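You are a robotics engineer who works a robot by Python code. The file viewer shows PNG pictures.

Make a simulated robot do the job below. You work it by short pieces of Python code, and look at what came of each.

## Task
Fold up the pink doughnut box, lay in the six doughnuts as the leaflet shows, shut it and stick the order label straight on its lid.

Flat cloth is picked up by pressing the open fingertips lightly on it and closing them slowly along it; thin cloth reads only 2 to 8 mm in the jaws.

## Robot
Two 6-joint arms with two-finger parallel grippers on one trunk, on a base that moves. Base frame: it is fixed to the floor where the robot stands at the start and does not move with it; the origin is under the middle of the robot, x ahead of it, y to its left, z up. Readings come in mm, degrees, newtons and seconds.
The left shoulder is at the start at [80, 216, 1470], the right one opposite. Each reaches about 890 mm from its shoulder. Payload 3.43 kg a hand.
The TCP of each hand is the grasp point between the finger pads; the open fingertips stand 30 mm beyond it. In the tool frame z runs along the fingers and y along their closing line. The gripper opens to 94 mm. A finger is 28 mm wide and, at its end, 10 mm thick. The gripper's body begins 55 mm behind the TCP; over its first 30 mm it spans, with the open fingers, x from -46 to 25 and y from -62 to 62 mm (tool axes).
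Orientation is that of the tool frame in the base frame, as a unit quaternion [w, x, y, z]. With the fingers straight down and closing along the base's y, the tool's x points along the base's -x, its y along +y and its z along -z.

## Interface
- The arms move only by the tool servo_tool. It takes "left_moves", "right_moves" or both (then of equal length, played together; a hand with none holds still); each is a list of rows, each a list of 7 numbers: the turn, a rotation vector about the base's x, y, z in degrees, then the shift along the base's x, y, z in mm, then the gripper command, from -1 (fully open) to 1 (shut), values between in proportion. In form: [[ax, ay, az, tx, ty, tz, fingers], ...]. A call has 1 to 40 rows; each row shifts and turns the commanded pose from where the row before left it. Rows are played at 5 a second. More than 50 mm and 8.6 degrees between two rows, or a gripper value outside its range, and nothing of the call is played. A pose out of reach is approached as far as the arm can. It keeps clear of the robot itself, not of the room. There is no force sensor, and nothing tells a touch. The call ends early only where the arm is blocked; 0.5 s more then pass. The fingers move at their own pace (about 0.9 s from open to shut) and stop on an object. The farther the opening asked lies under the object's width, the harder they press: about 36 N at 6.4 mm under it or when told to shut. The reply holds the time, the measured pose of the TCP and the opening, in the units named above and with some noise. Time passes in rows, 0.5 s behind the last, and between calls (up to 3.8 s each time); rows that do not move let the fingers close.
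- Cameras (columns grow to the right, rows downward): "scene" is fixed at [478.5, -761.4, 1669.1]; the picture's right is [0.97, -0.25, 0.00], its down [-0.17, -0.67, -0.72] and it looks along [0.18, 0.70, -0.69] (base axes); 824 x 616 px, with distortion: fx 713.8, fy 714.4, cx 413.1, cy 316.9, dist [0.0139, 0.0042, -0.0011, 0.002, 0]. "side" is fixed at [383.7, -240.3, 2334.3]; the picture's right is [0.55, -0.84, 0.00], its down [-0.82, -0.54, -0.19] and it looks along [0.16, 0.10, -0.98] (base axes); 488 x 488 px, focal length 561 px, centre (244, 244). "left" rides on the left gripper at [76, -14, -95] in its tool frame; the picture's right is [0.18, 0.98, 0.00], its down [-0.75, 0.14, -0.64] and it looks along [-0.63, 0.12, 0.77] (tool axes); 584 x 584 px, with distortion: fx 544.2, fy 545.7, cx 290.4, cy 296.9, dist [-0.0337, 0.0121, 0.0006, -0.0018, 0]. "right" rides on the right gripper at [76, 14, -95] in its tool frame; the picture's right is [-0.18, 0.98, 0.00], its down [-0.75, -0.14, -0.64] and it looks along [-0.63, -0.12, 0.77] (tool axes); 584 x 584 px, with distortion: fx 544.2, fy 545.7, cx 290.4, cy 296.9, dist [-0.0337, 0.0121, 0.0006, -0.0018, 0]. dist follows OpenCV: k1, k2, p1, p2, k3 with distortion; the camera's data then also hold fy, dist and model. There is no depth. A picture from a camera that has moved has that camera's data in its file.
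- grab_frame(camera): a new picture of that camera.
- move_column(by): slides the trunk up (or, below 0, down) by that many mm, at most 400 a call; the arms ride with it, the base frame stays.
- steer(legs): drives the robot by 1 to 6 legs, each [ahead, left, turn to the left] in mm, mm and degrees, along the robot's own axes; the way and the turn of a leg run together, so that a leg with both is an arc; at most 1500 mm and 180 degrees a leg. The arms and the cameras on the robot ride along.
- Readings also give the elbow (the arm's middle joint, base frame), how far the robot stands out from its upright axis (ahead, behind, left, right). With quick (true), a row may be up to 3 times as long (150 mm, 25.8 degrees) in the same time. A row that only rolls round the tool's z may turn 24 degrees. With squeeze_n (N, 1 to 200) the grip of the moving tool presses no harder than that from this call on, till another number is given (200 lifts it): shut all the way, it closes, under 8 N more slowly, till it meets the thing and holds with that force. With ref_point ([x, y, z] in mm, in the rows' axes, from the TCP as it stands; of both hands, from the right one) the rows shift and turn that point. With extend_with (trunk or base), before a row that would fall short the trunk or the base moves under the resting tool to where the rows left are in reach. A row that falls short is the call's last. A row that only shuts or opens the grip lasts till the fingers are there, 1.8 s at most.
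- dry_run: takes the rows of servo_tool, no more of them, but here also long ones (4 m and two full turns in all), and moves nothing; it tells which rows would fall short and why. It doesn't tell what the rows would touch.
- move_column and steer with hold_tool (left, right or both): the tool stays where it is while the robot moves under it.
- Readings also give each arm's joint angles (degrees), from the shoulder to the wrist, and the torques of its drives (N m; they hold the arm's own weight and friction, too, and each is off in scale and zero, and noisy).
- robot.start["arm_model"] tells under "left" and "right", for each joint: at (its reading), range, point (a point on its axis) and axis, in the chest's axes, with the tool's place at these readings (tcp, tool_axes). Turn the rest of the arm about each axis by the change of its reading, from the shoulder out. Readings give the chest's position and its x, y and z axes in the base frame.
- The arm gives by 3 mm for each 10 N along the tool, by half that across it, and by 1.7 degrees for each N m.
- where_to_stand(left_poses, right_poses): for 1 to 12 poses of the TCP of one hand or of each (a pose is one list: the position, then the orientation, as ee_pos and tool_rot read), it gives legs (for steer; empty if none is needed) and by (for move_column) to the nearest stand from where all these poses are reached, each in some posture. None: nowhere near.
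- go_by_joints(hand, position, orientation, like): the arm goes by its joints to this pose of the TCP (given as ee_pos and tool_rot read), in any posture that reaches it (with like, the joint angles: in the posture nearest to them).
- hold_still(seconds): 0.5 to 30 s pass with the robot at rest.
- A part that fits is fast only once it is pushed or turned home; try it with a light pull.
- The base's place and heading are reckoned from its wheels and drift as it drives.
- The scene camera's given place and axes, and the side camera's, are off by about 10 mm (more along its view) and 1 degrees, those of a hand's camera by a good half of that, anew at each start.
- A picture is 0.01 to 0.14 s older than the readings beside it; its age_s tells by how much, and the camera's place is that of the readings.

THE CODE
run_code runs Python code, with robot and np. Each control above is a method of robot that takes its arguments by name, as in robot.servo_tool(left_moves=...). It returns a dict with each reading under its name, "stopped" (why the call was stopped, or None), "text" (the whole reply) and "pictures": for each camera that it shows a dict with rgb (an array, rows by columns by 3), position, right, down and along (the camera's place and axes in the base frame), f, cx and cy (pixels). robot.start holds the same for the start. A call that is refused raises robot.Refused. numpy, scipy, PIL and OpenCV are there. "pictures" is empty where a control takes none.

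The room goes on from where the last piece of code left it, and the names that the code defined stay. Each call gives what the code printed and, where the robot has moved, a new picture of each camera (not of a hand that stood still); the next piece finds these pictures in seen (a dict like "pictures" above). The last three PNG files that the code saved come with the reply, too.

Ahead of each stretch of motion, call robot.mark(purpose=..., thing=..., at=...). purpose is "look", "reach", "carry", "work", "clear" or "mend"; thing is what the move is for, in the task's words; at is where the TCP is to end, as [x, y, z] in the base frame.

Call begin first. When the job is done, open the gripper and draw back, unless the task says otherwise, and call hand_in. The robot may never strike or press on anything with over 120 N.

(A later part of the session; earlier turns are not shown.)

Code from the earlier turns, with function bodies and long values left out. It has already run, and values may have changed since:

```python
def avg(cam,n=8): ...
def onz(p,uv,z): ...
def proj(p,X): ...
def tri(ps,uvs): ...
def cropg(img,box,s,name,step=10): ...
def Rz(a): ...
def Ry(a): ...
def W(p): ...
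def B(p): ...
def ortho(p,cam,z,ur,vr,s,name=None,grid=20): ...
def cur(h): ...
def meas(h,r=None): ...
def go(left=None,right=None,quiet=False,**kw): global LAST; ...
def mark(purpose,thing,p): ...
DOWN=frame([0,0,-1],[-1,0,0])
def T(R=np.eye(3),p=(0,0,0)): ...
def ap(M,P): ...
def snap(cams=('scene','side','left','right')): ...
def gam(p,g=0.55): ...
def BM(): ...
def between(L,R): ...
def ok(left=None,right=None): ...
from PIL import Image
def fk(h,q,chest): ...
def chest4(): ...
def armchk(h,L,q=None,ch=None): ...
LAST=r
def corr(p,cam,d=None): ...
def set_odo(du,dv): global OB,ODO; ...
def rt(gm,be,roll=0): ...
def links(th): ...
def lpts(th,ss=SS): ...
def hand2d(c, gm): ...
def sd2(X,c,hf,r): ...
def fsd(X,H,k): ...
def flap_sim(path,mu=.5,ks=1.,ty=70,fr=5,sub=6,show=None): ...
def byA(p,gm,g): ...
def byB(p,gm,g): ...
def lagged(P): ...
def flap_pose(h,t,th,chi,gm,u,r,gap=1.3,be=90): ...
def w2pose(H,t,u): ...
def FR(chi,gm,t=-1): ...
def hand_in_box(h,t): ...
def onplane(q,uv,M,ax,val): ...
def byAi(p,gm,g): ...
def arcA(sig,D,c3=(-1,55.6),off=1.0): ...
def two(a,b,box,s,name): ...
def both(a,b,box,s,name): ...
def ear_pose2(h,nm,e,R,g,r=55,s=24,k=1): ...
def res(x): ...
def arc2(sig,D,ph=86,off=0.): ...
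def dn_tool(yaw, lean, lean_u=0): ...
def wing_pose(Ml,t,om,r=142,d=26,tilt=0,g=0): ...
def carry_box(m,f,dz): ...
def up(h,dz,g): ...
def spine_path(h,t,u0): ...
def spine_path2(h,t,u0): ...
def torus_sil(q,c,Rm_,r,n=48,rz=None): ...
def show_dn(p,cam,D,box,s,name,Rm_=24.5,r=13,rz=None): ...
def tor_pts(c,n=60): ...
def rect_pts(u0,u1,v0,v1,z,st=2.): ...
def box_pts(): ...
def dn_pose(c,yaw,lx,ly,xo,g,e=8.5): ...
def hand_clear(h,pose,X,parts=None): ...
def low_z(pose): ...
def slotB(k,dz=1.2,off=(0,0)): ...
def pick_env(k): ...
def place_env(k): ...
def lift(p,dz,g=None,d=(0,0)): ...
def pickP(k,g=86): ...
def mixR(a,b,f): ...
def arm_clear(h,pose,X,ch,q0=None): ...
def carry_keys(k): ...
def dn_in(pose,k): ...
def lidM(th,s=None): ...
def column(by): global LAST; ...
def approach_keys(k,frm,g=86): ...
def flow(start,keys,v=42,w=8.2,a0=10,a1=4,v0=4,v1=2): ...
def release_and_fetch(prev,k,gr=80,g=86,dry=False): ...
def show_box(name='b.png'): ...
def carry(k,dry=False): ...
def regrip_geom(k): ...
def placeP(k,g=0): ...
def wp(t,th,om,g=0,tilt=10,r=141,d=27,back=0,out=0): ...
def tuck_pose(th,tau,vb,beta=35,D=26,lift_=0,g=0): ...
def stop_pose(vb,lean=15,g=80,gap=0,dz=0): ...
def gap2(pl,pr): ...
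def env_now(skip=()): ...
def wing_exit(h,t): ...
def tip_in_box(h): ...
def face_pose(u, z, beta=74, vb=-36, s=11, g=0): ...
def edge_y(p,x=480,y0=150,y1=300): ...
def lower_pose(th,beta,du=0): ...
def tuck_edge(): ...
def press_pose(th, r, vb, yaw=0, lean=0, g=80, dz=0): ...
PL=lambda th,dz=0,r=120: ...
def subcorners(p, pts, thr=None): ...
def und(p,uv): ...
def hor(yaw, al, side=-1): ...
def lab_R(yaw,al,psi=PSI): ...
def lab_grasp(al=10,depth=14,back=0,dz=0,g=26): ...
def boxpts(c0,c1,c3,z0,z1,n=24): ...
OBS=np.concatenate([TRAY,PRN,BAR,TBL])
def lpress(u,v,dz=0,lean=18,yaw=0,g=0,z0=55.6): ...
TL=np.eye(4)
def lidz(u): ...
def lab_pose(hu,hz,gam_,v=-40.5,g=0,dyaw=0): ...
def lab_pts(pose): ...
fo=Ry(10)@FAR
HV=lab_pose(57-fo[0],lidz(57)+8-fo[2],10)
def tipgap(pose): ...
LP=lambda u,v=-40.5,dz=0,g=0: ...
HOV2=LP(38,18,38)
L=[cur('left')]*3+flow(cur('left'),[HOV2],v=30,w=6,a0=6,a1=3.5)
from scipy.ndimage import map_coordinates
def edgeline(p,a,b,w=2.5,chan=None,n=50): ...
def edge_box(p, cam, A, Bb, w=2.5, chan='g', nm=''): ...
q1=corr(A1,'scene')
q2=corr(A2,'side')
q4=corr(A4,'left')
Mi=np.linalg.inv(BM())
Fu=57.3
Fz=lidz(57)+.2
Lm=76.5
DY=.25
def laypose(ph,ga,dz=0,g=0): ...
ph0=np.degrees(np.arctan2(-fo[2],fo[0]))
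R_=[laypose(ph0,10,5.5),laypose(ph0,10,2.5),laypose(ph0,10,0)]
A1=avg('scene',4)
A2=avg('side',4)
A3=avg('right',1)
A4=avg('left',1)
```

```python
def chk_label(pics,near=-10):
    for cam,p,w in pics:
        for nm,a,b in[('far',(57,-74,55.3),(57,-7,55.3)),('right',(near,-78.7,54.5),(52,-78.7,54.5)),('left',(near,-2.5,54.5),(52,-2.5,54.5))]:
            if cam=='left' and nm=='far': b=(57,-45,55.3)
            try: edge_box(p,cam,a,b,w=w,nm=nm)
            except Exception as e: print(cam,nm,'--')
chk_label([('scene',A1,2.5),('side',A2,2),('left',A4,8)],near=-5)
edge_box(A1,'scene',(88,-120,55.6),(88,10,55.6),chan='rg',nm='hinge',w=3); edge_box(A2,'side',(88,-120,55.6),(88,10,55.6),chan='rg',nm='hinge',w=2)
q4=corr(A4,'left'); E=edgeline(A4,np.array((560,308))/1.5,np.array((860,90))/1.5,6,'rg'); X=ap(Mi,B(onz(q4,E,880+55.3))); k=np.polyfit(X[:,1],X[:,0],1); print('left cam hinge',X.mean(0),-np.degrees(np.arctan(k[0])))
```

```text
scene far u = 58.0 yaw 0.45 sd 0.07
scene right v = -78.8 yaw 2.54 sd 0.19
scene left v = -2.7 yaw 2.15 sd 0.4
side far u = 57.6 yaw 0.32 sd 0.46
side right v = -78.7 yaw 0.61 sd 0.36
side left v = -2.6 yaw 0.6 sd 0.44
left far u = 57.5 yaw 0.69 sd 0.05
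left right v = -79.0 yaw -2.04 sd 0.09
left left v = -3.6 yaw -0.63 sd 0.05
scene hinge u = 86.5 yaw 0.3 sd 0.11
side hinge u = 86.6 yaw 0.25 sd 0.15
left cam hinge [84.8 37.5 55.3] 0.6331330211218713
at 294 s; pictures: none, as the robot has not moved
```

```python
cl=cur('left'); a=LP(22,-39,12); b=LP(21,-40.5,2)
L=flow(cl,[LP(28,-22,26),a,b],v=20,a0=6,a1=3,v1=3)+[LP(21,-40.5,z) for z in(-1,-3.5,-5.5,-7)]
between(L,[cur('right')]); tq0=np.array(LAST['left_joint torques'])
mark('work','order label, pressed on the lid',L[-1][0]); go(left=L)
S=snap(('scene','left','right')); cropg(gam(S['scene'],1.0)['rgb'],(220,210,390,370),7,'a.png')
Image.fromarray(np.hstack([gam(S['left'])['rgb'],gam(S['right'])['rgb']])).resize((1752,876)).save('c.png')
```

```text
between hands (29, 7)
left at [  1.7 -64.3  87.4] err [-1.8 -0.8  7.9] rot err [ 0.2 -0.1  0.1] g 0.1 q [-24.6, 33.4, 0.0, 56.3, 7.6, -78.1, -33.7] tq [1.11, 12.34, -0.89, 1.43, -0.65, 0.8, -0.2]
right at [-84.3 -55.9  83.7] err [-0.7 -0.7  0.3] rot err [-0.2 -0.1  0.1] g 0.2 q [-37.9, -1.5, 0.0, 89.7, -50.7, -57.5, -31.3] tq [-1.56, 7.94, -0.31, 6.29, -0.7, 0.24, 0.11]
t 296.5 chest [-67.5, 10.5, 1486.6] stopped None
at 297 s; pictures: scene, left, side, a.png, c.png
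```

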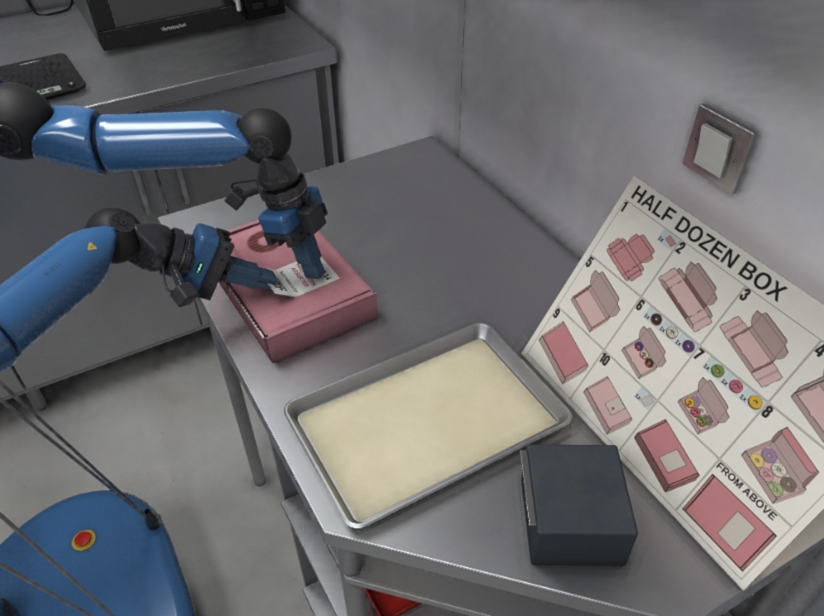

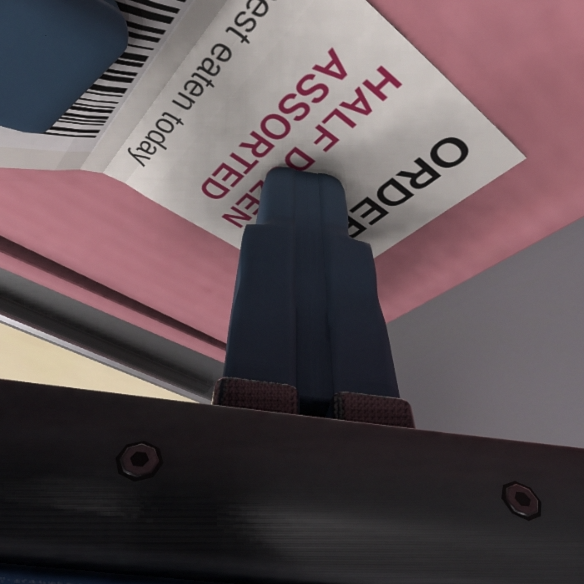

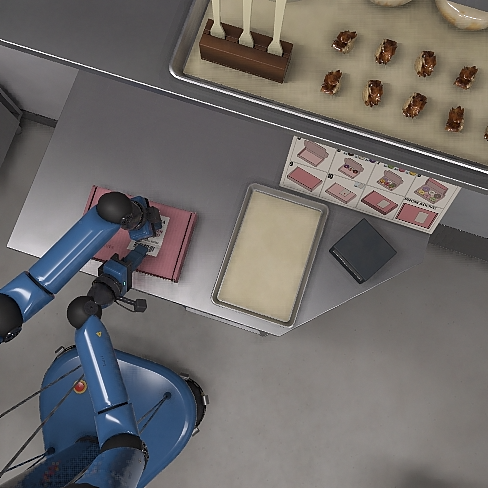

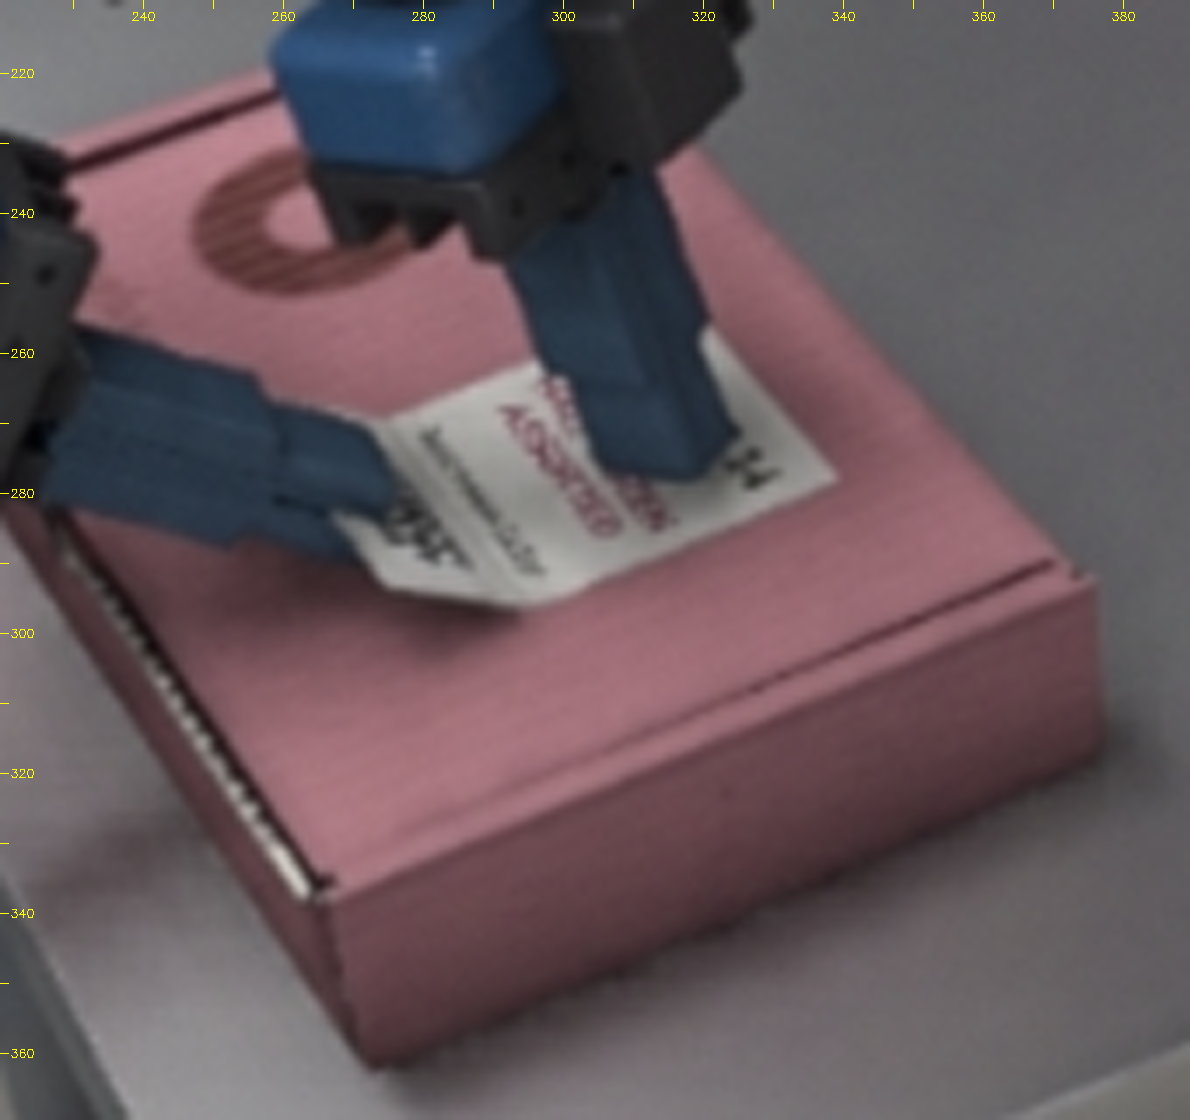

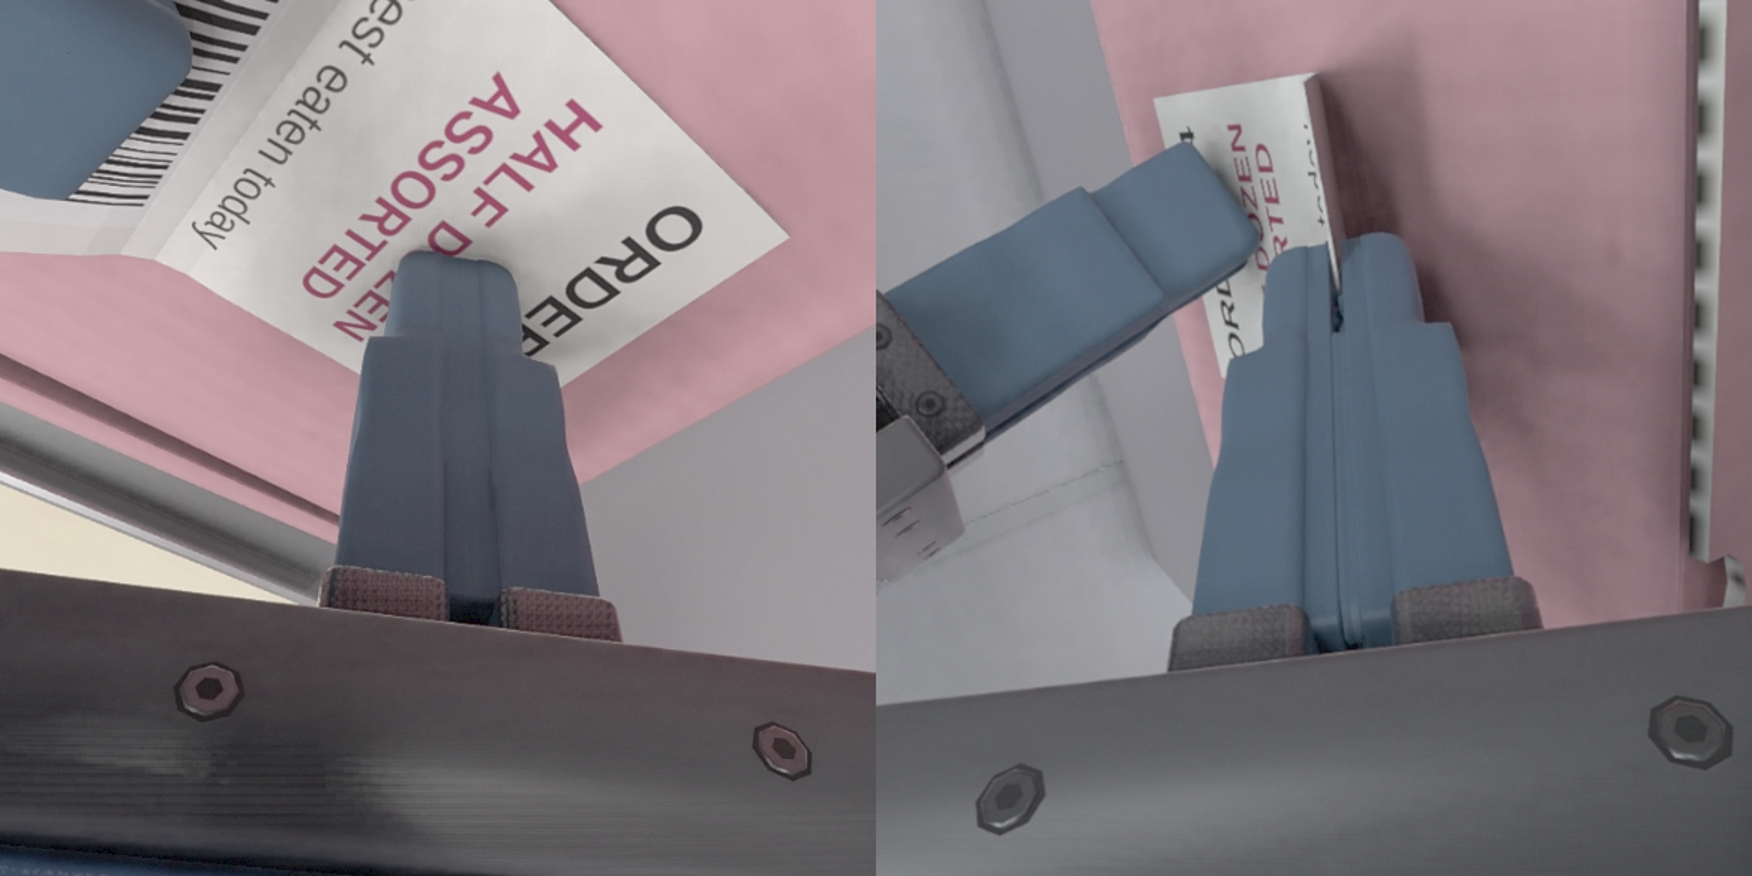

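```python
c=cur('right'); Ml=T(c[1],c[0])@TL; ax=Ml[:3,0]; up=Ml[:3,2]; print(ax,up)
o0=(c[0]+1.2*up,c[1],8); o1=(c[0]+2.5*up,c[1],8); o2=(c[0]+2.5*up-24*ax,c[1],8); o3=(c[0]+2.5*up-52*ax+[0,-12,0],c[1],20)
REST=(np.array([-175,-190,175.]),Rz(-8)@c[1],94)
R_=[o0,o0,o1,o1]+flow(o1,[o2,o3,REST],v=32,v0=3,a0=4,a1=4)
X=env_now(); print(len(R_),[round(float(hand_clear('right',p,np.r_[OBS,X]))) for p in R_]); between([cur('left')],R_); print(armchk('right',R_).min(0).round(0))
if ok(right=R_):
    mark('clear','order label',REST[0]); go(right=R_)
    S=snap(('scene','left','right')); cropg(gam(S['scene'],1.0)['rgb'],(220,210,390,370),7,'a.png')
    Image.fromarray(np.hstack([gam(S['left'])['rgb'],gam(S['right'])['rgb']])).resize((1752,876)).save('c.png')
```

```text
[ 0.8  0.  -0.6] [0.6 0.  0.8]
18 [4, 4, 5, 5, 8, 13, 19, 25, 27, 38, 52, 66, 77, 83, 88, 92, 94, 95]
between hands (25, 5)
[ 22. 223.   0. -40. -23.  90. -51. -68. -44.]
left at [  1.8 -64.3  87.4] err [-1.7 -0.8  7.9] rot err [ 0.2 -0.2 -0. ] g 0.1 q [-24.6, 33.4, 0.0, 56.2, 7.5, -78.0, -33.7] tq [0.79, 12.28, -0.98, 1.69, -0.5, 0.46, -0.17]
right at [-176.7 -188.8  174. ] err [-1.7  1.2 -1. ] rot err [-0.  -0.1 -0.2] g 92.2 q [-27.9, -22.6, 0.0, 124.5, -44.3, -65.5, -44.2] tq [-1.25, 2.18, -0.18, 6.12, -0.76, 0.73, 0.13]
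t 301.3 chest [-67.9, 10.4, 1486.4] stopped None
at 301 s; pictures: scene, right, side, a.png, c.png
```

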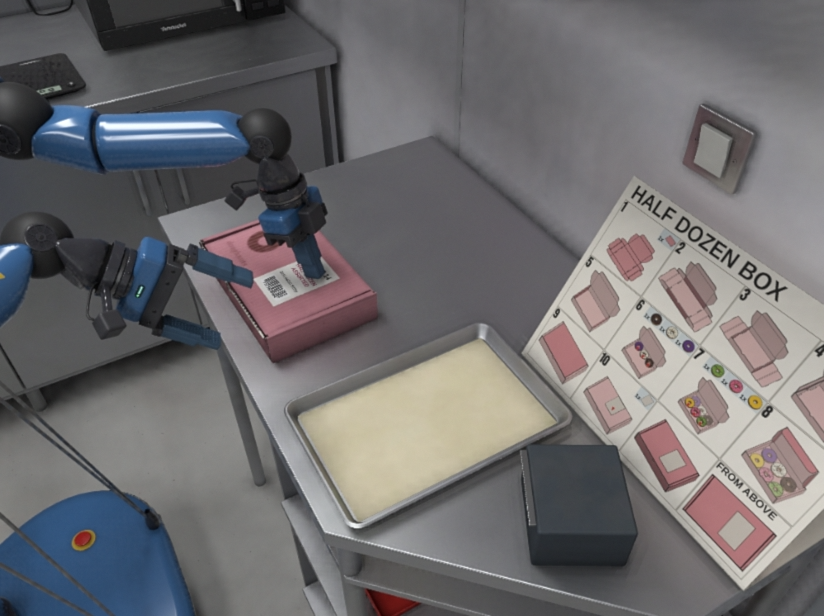

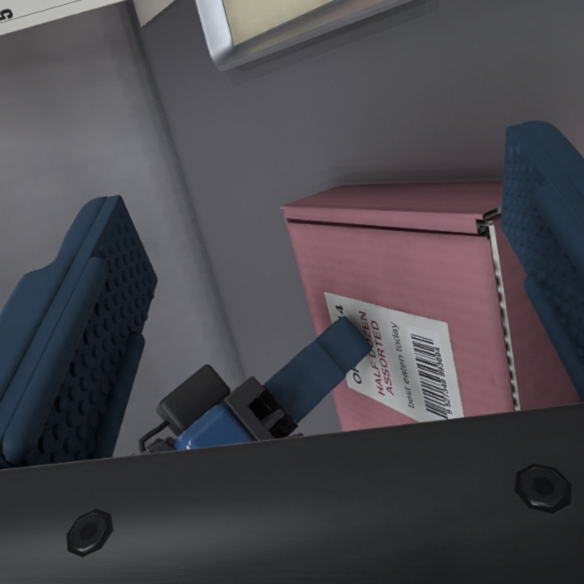

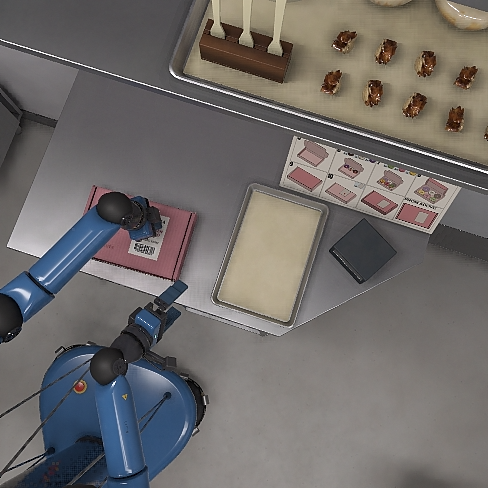

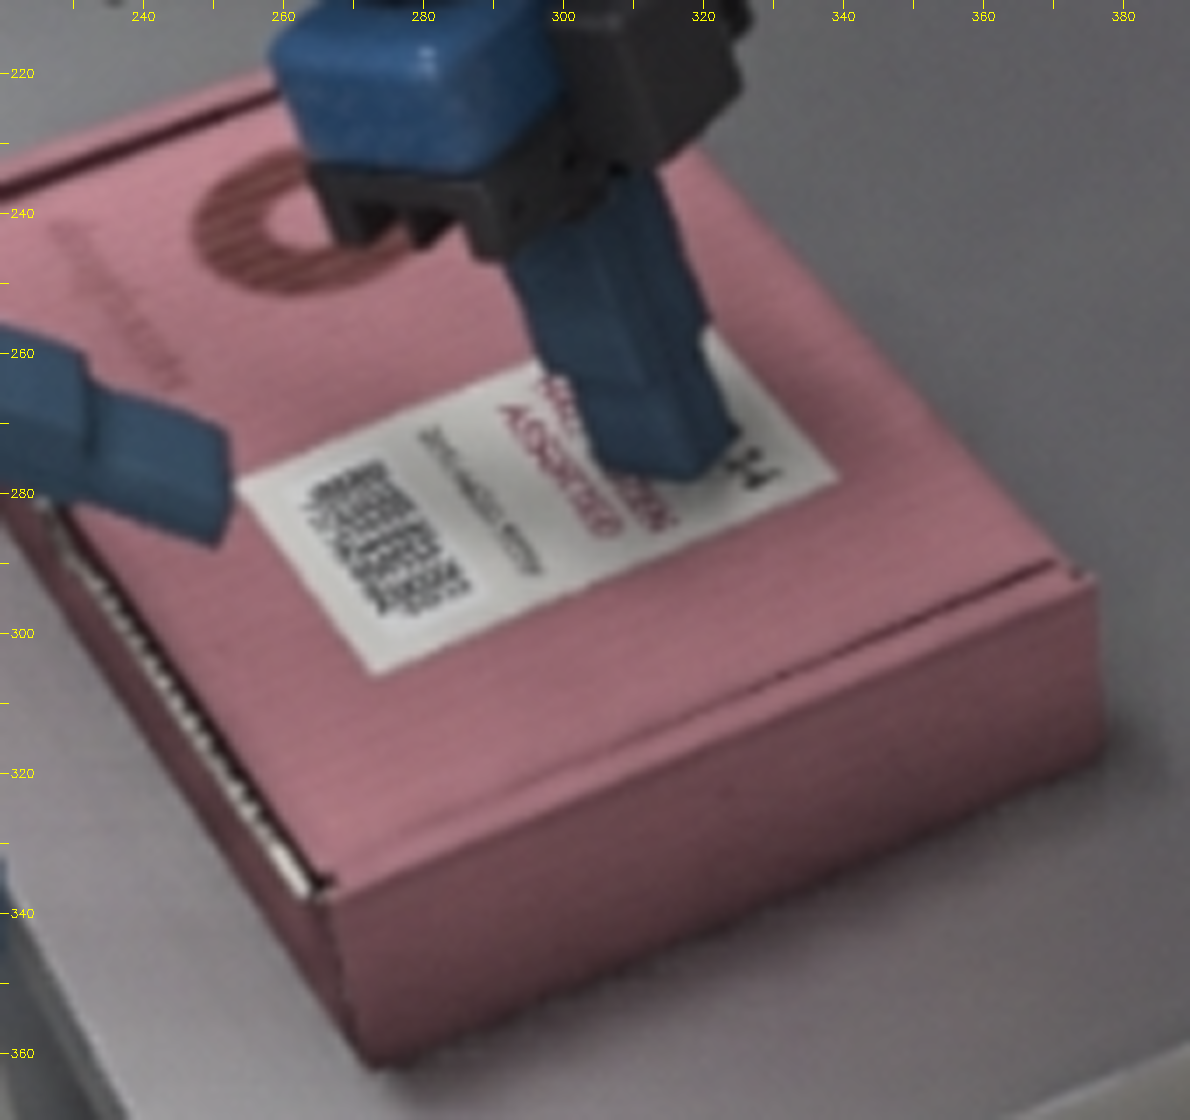

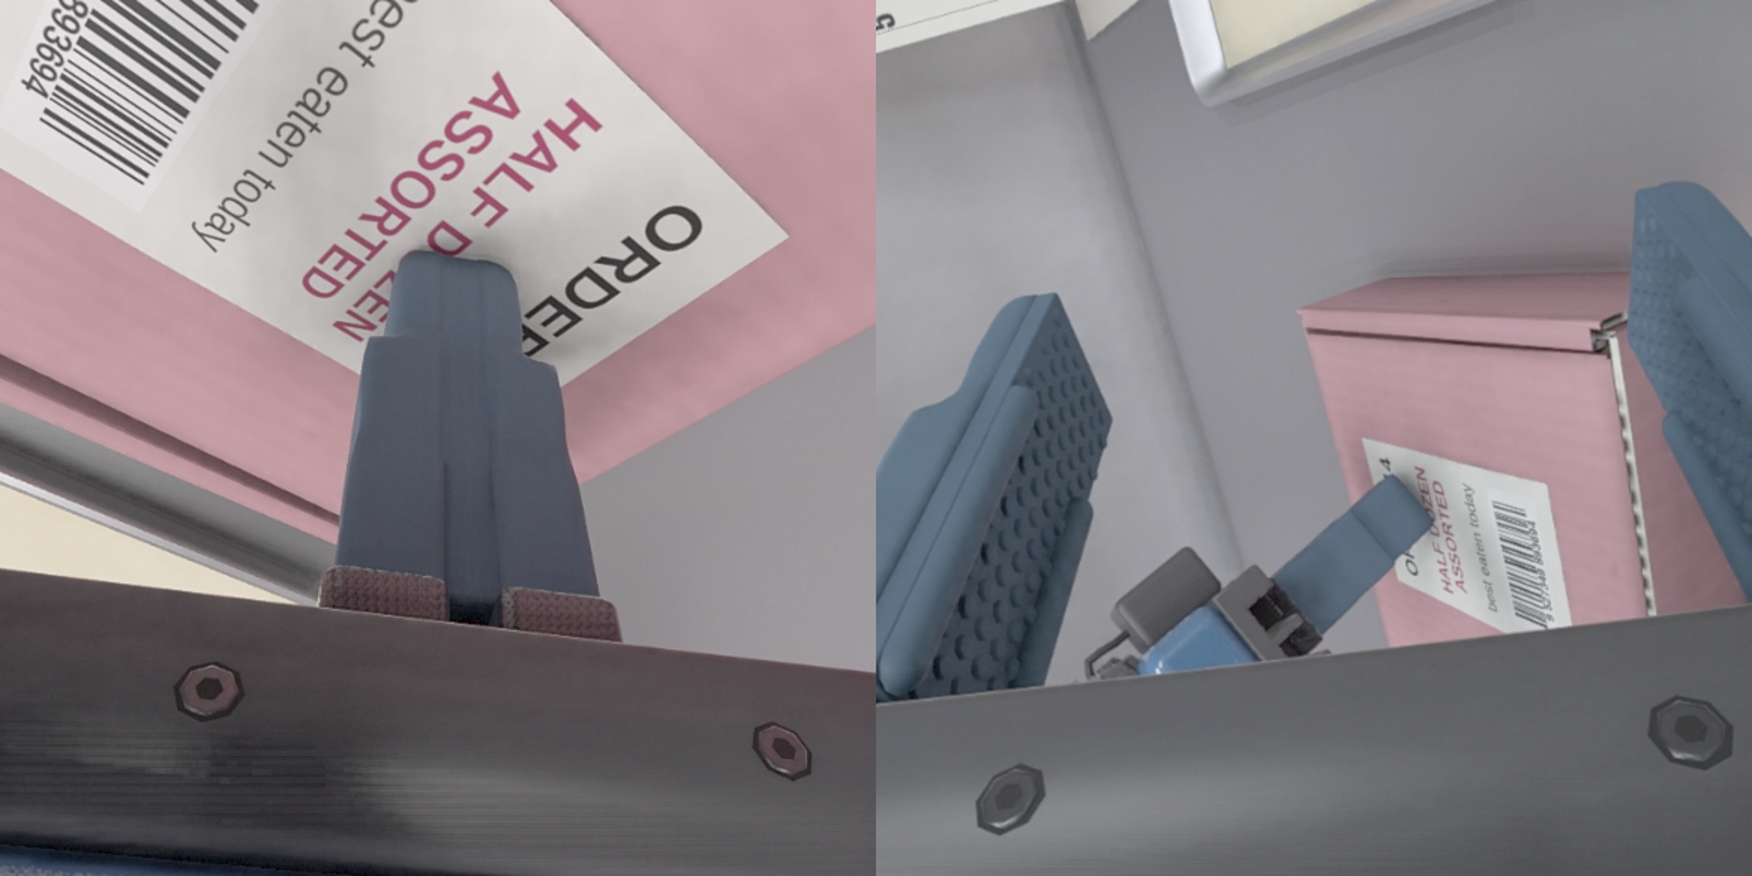

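```python
LQ=lambda u,dz,g=40: lpress(u,-40.6,dz,13,0,g=g,z0=lidz(u))
cl=cur('left'); u1=lift(cl,6); u2=lift(cl,14); a=LQ(43,3)
mid=((u2[0]+a[0])/2+[0,0,12],mixR(cl[1],a[1],.55),40)
L=[u1]+flow(u1,[u2,mid,lift(a,8),a],v=40,v0=8,a0=14,a1=8,v1=6)
def dab(u): return [LQ(u,z) for z in(-1,-4.5,-7.5,-7.5,-7.5)]
L+=dab(43)
for ua,ub in((43,0),(0,-41)):
    L+=[LQ(ua,-1),LQ(ua-2,6),LQ(ua+(ub-ua)*.3,10),LQ(ua+(ub-ua)*.7,10),LQ(ub+2,6),LQ(ub,2)]+dab(ub)
print(len(L)); print(armchk('left',L).min(0).round(0)); between(L,[cur('right')])
X=env_now(); print([round(float(hand_clear('left',p,X))) for p in L])
if ok(left=L):
    mark('work','order label, pressed on the lid',L[-1][0]); go(left=L)
    S=snap(('scene','left','right')); cropg(gam(S['scene'],1.0)['rgb'],(220,210,390,370),7,'a.png')
    Image.fromarray(np.hstack([gam(S['left'])['rgb'],gam(S['right'])['rgb']])).resize((1752,876)).save('c.png')
```

```text
39
[ 29. 261.   0. -32.  24.  44.  -7. -86. -34.]
between hands (44, 32)
[0, 9, 13, 16, 18, 18, 18, 17, 16, 14, 13, 5, 1, -2, -5, -5, -5, 1, 8, 12, 12, 8, 4, 1, -3, -4, -4, -4, 1, 8, 12, 12, 8, 4, 1, -2, -5, -5, -5]
left at [-55.2 -62.3  86.1] err [-0.3 -1.7  8.8] rot err [ 0.1 -0.1 -0.1] g 40.1 q [-32.6, 23.7, 0.0, 72.0, -7.5, -85.0, 34.9] tq [-0.88, 9.87, -0.99, 1.83, 0.68, 0.36, -0.1]
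right at [-176.4 -188.4  173.6] err [-1.4  1.6 -1.4] rot err [-0.1 -0.1 -0.1] g 92.2 q [-27.9, -22.6, 0.0, 124.5, -44.3, -65.4, -44.1] tq [-1.12, 2.47, -0.36, 6.51, -0.61, 0.62, 0.1]
t 309.2 chest [-67.5, 11.0, 1486.5] stopped None
at 309 s; pictures: scene, left, side, a.png, c.png
```

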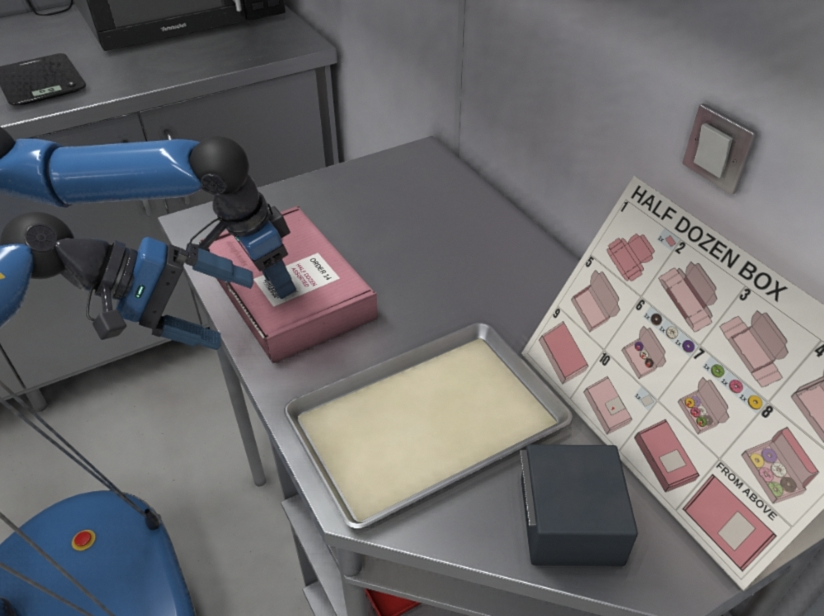

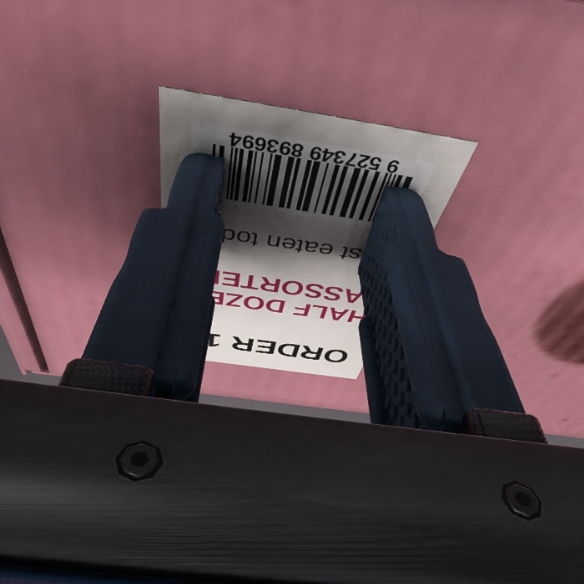

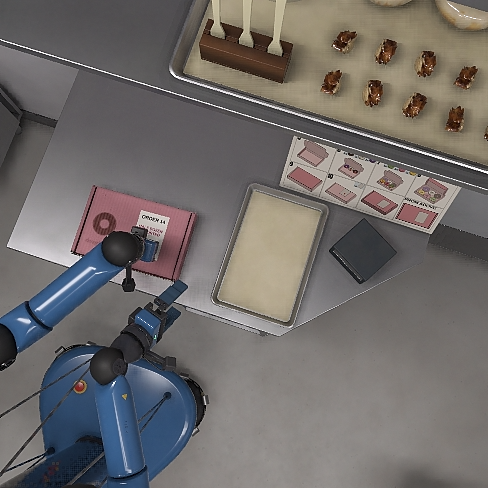

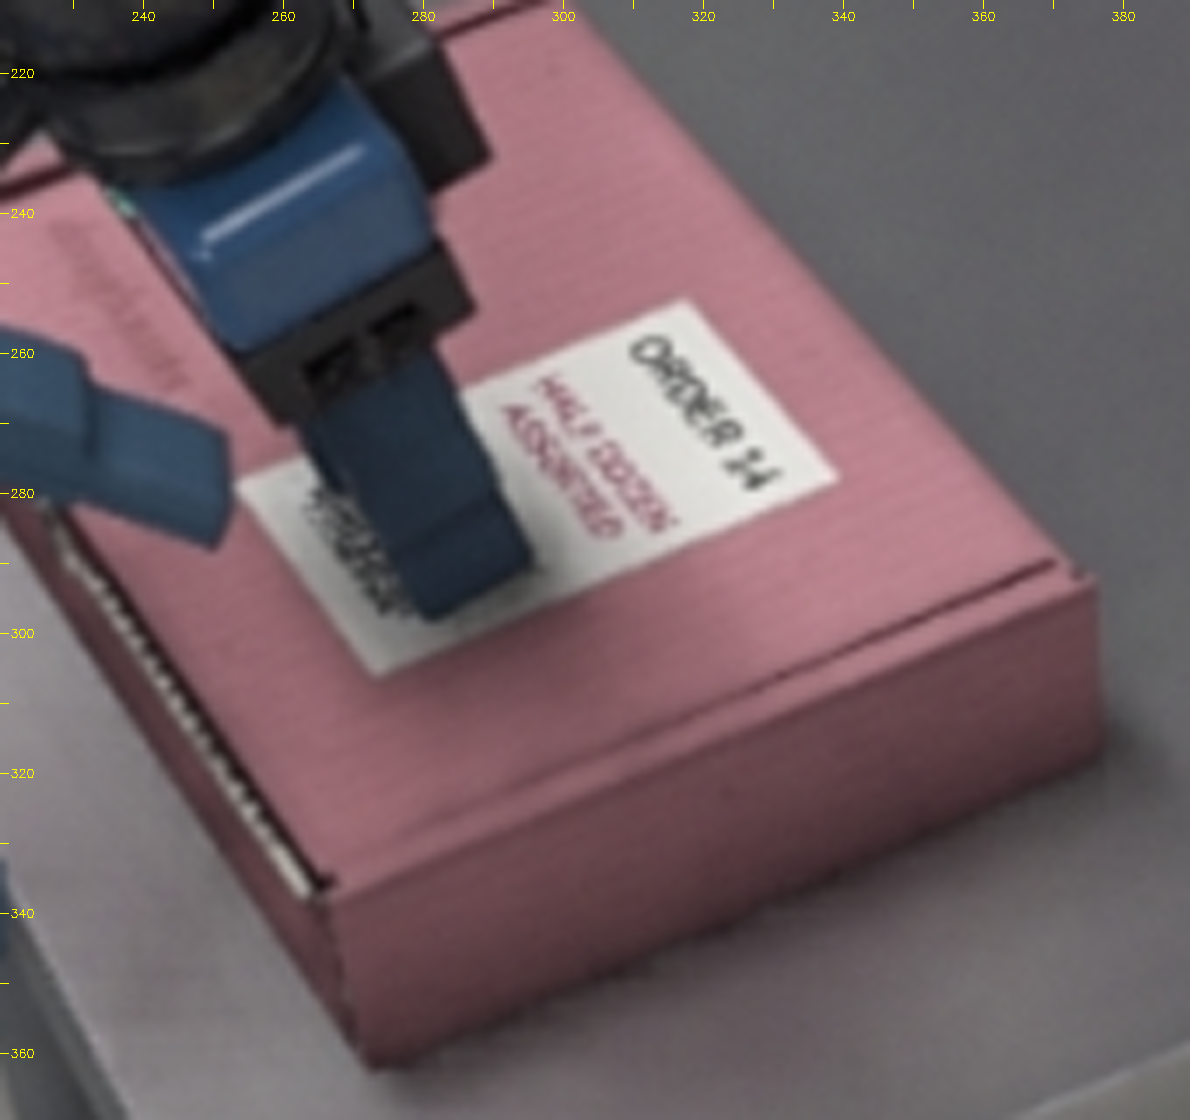

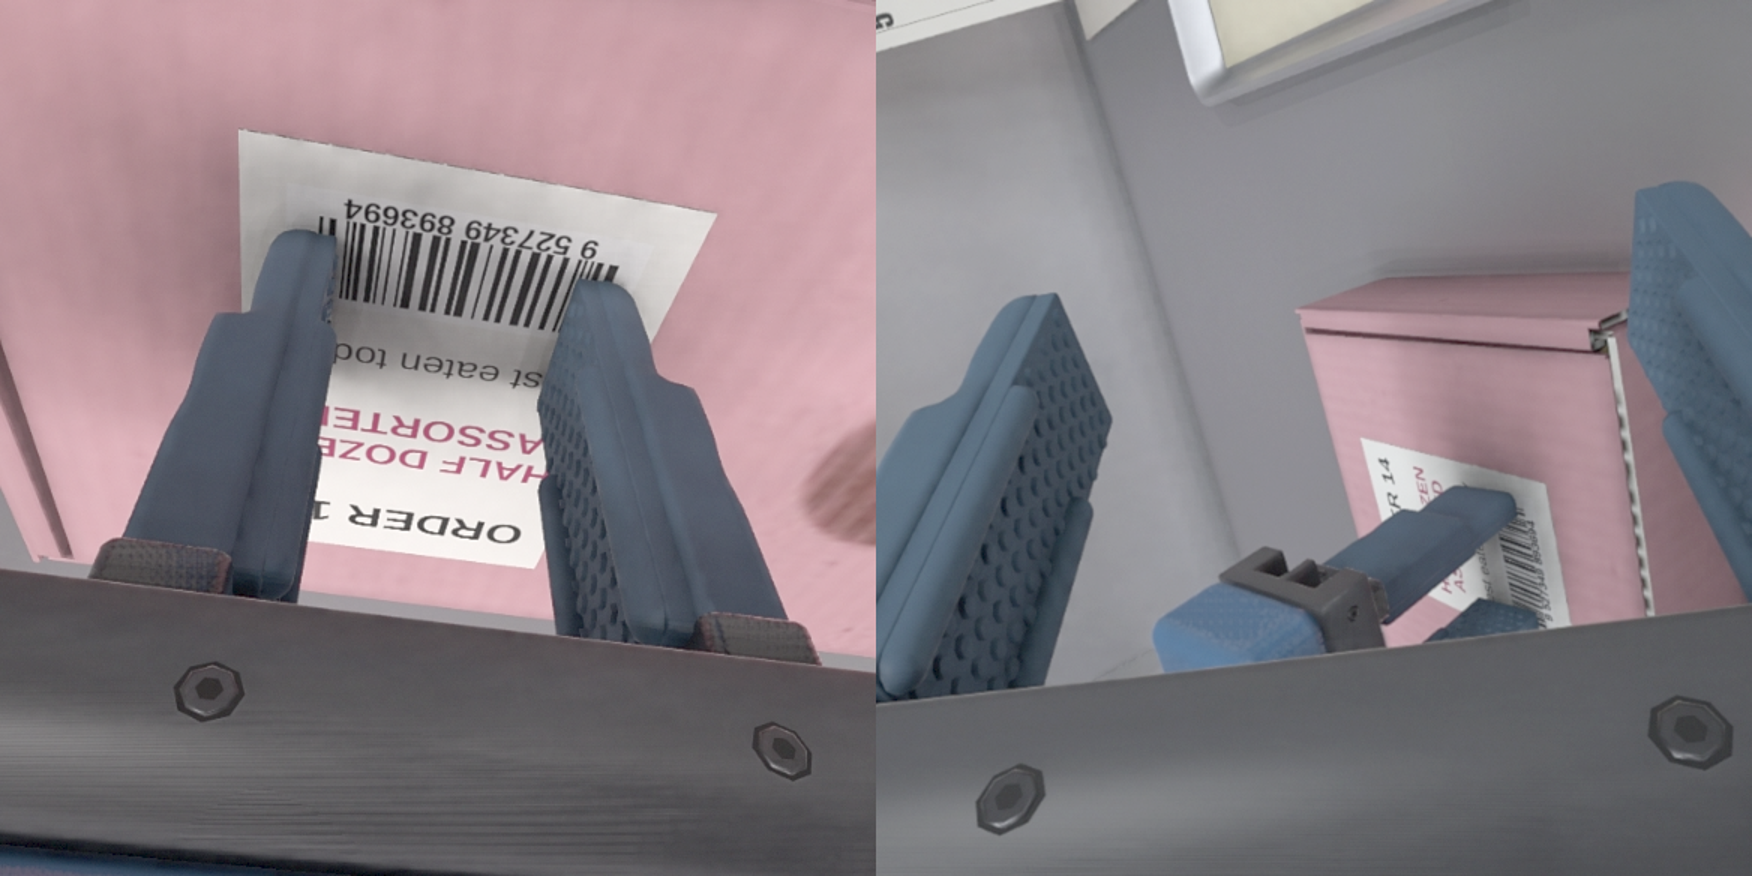

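```python
cl=cur('left'); u1=lift(cl,6); u2=lift(cl,15)
RL=(np.array([-175,150,185.]),Rz(-15)@Ry(-35)@DOWN,94)
L=[u1]+flow(u1,[u2,(cl[0]+[-20,45,65],mixR(cl[1],RL[1],.25),70),RL],v=40,v0=8,a0=9,a1=4)
print(len(L),armchk('left',L).min(0).round(0)); between(L,[cur('right')])
if ok(left=L):
    mark('clear','doughnut box',RL[0]); go(left=L)
    A1=avg('scene',5); A2=avg('side',5); A3=avg('right',2); A4=avg('left',2)
    cropg(gam(A1,.9)['rgb'],(190,195,390,370),6,'a.png'); ortho(gam(A2,.9),'side',54,(-150,110),(-190,150),3.5,'b.png',grid=0)
    Image.fromarray(np.hstack([gam(A4)['rgb'],gam(A3)['rgb']])).resize((1752,876)).save('c.png')
    chk_label([('side',A2,2)],near=-52); edge_box(A1,'scene',(57,-74,55.3),(57,-7,55.3),nm='far'); edge_box(A1,'scene',(-57,-74,52.6),(-57,-12,52.6),nm='near')
    edge_box(A1,'scene',(88,-120,55.6),(88,110,55.6),chan='rg',nm='hinge',w=3); edge_box(A2,'side',(88,-120,55.6),(88,110,55.6),chan='rg',nm='hinge',w=2)
```

```text
14 [ 15. 223.   0. -32. -16.  72.  -8. -93.  -8.]
between hands (41, 1)
left at [-175.7  150.3  185.6] err [-0.7  0.3  0.6] rot err [0.  0.3 0.4] g 91.8 q [-6.2, -16.6, 0.0, 132.5, 4.8, -81.6, -7.7] tq [-0.49, 5.01, -0.99, 6.92, -0.04, 0.64, -0.09]
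right at [-174.3 -190.3  173.5] err [ 0.7 -0.3 -1.5] rot err [-0.1  0.  -0.2] g 92.2 q [-27.9, -22.6, 0.0, 124.6, -44.3, -65.5, -44.2] tq [-1.1, 2.41, -0.11, 6.49, -0.66, 0.61, 0.09]
t 312.5 chest [-65.1, 10.7, 1485.9] stopped None
side far u = 57.5 yaw 0.42 sd 0.44
side right v = -79.0 yaw 0.47 sd 0.42
side left v = -3.0 yaw 0.89 sd 0.41
scene far u = 57.7 yaw 0.34 sd 0.07
scene near u = -56.4 yaw 0.6 sd 0.12
scene hinge u = 86.4 yaw 0.16 sd 0.11
side hinge u = 86.4 yaw 0.1 sd 0.17
at 312 s; pictures: scene, left, side, a.png, b.png, c.png
```

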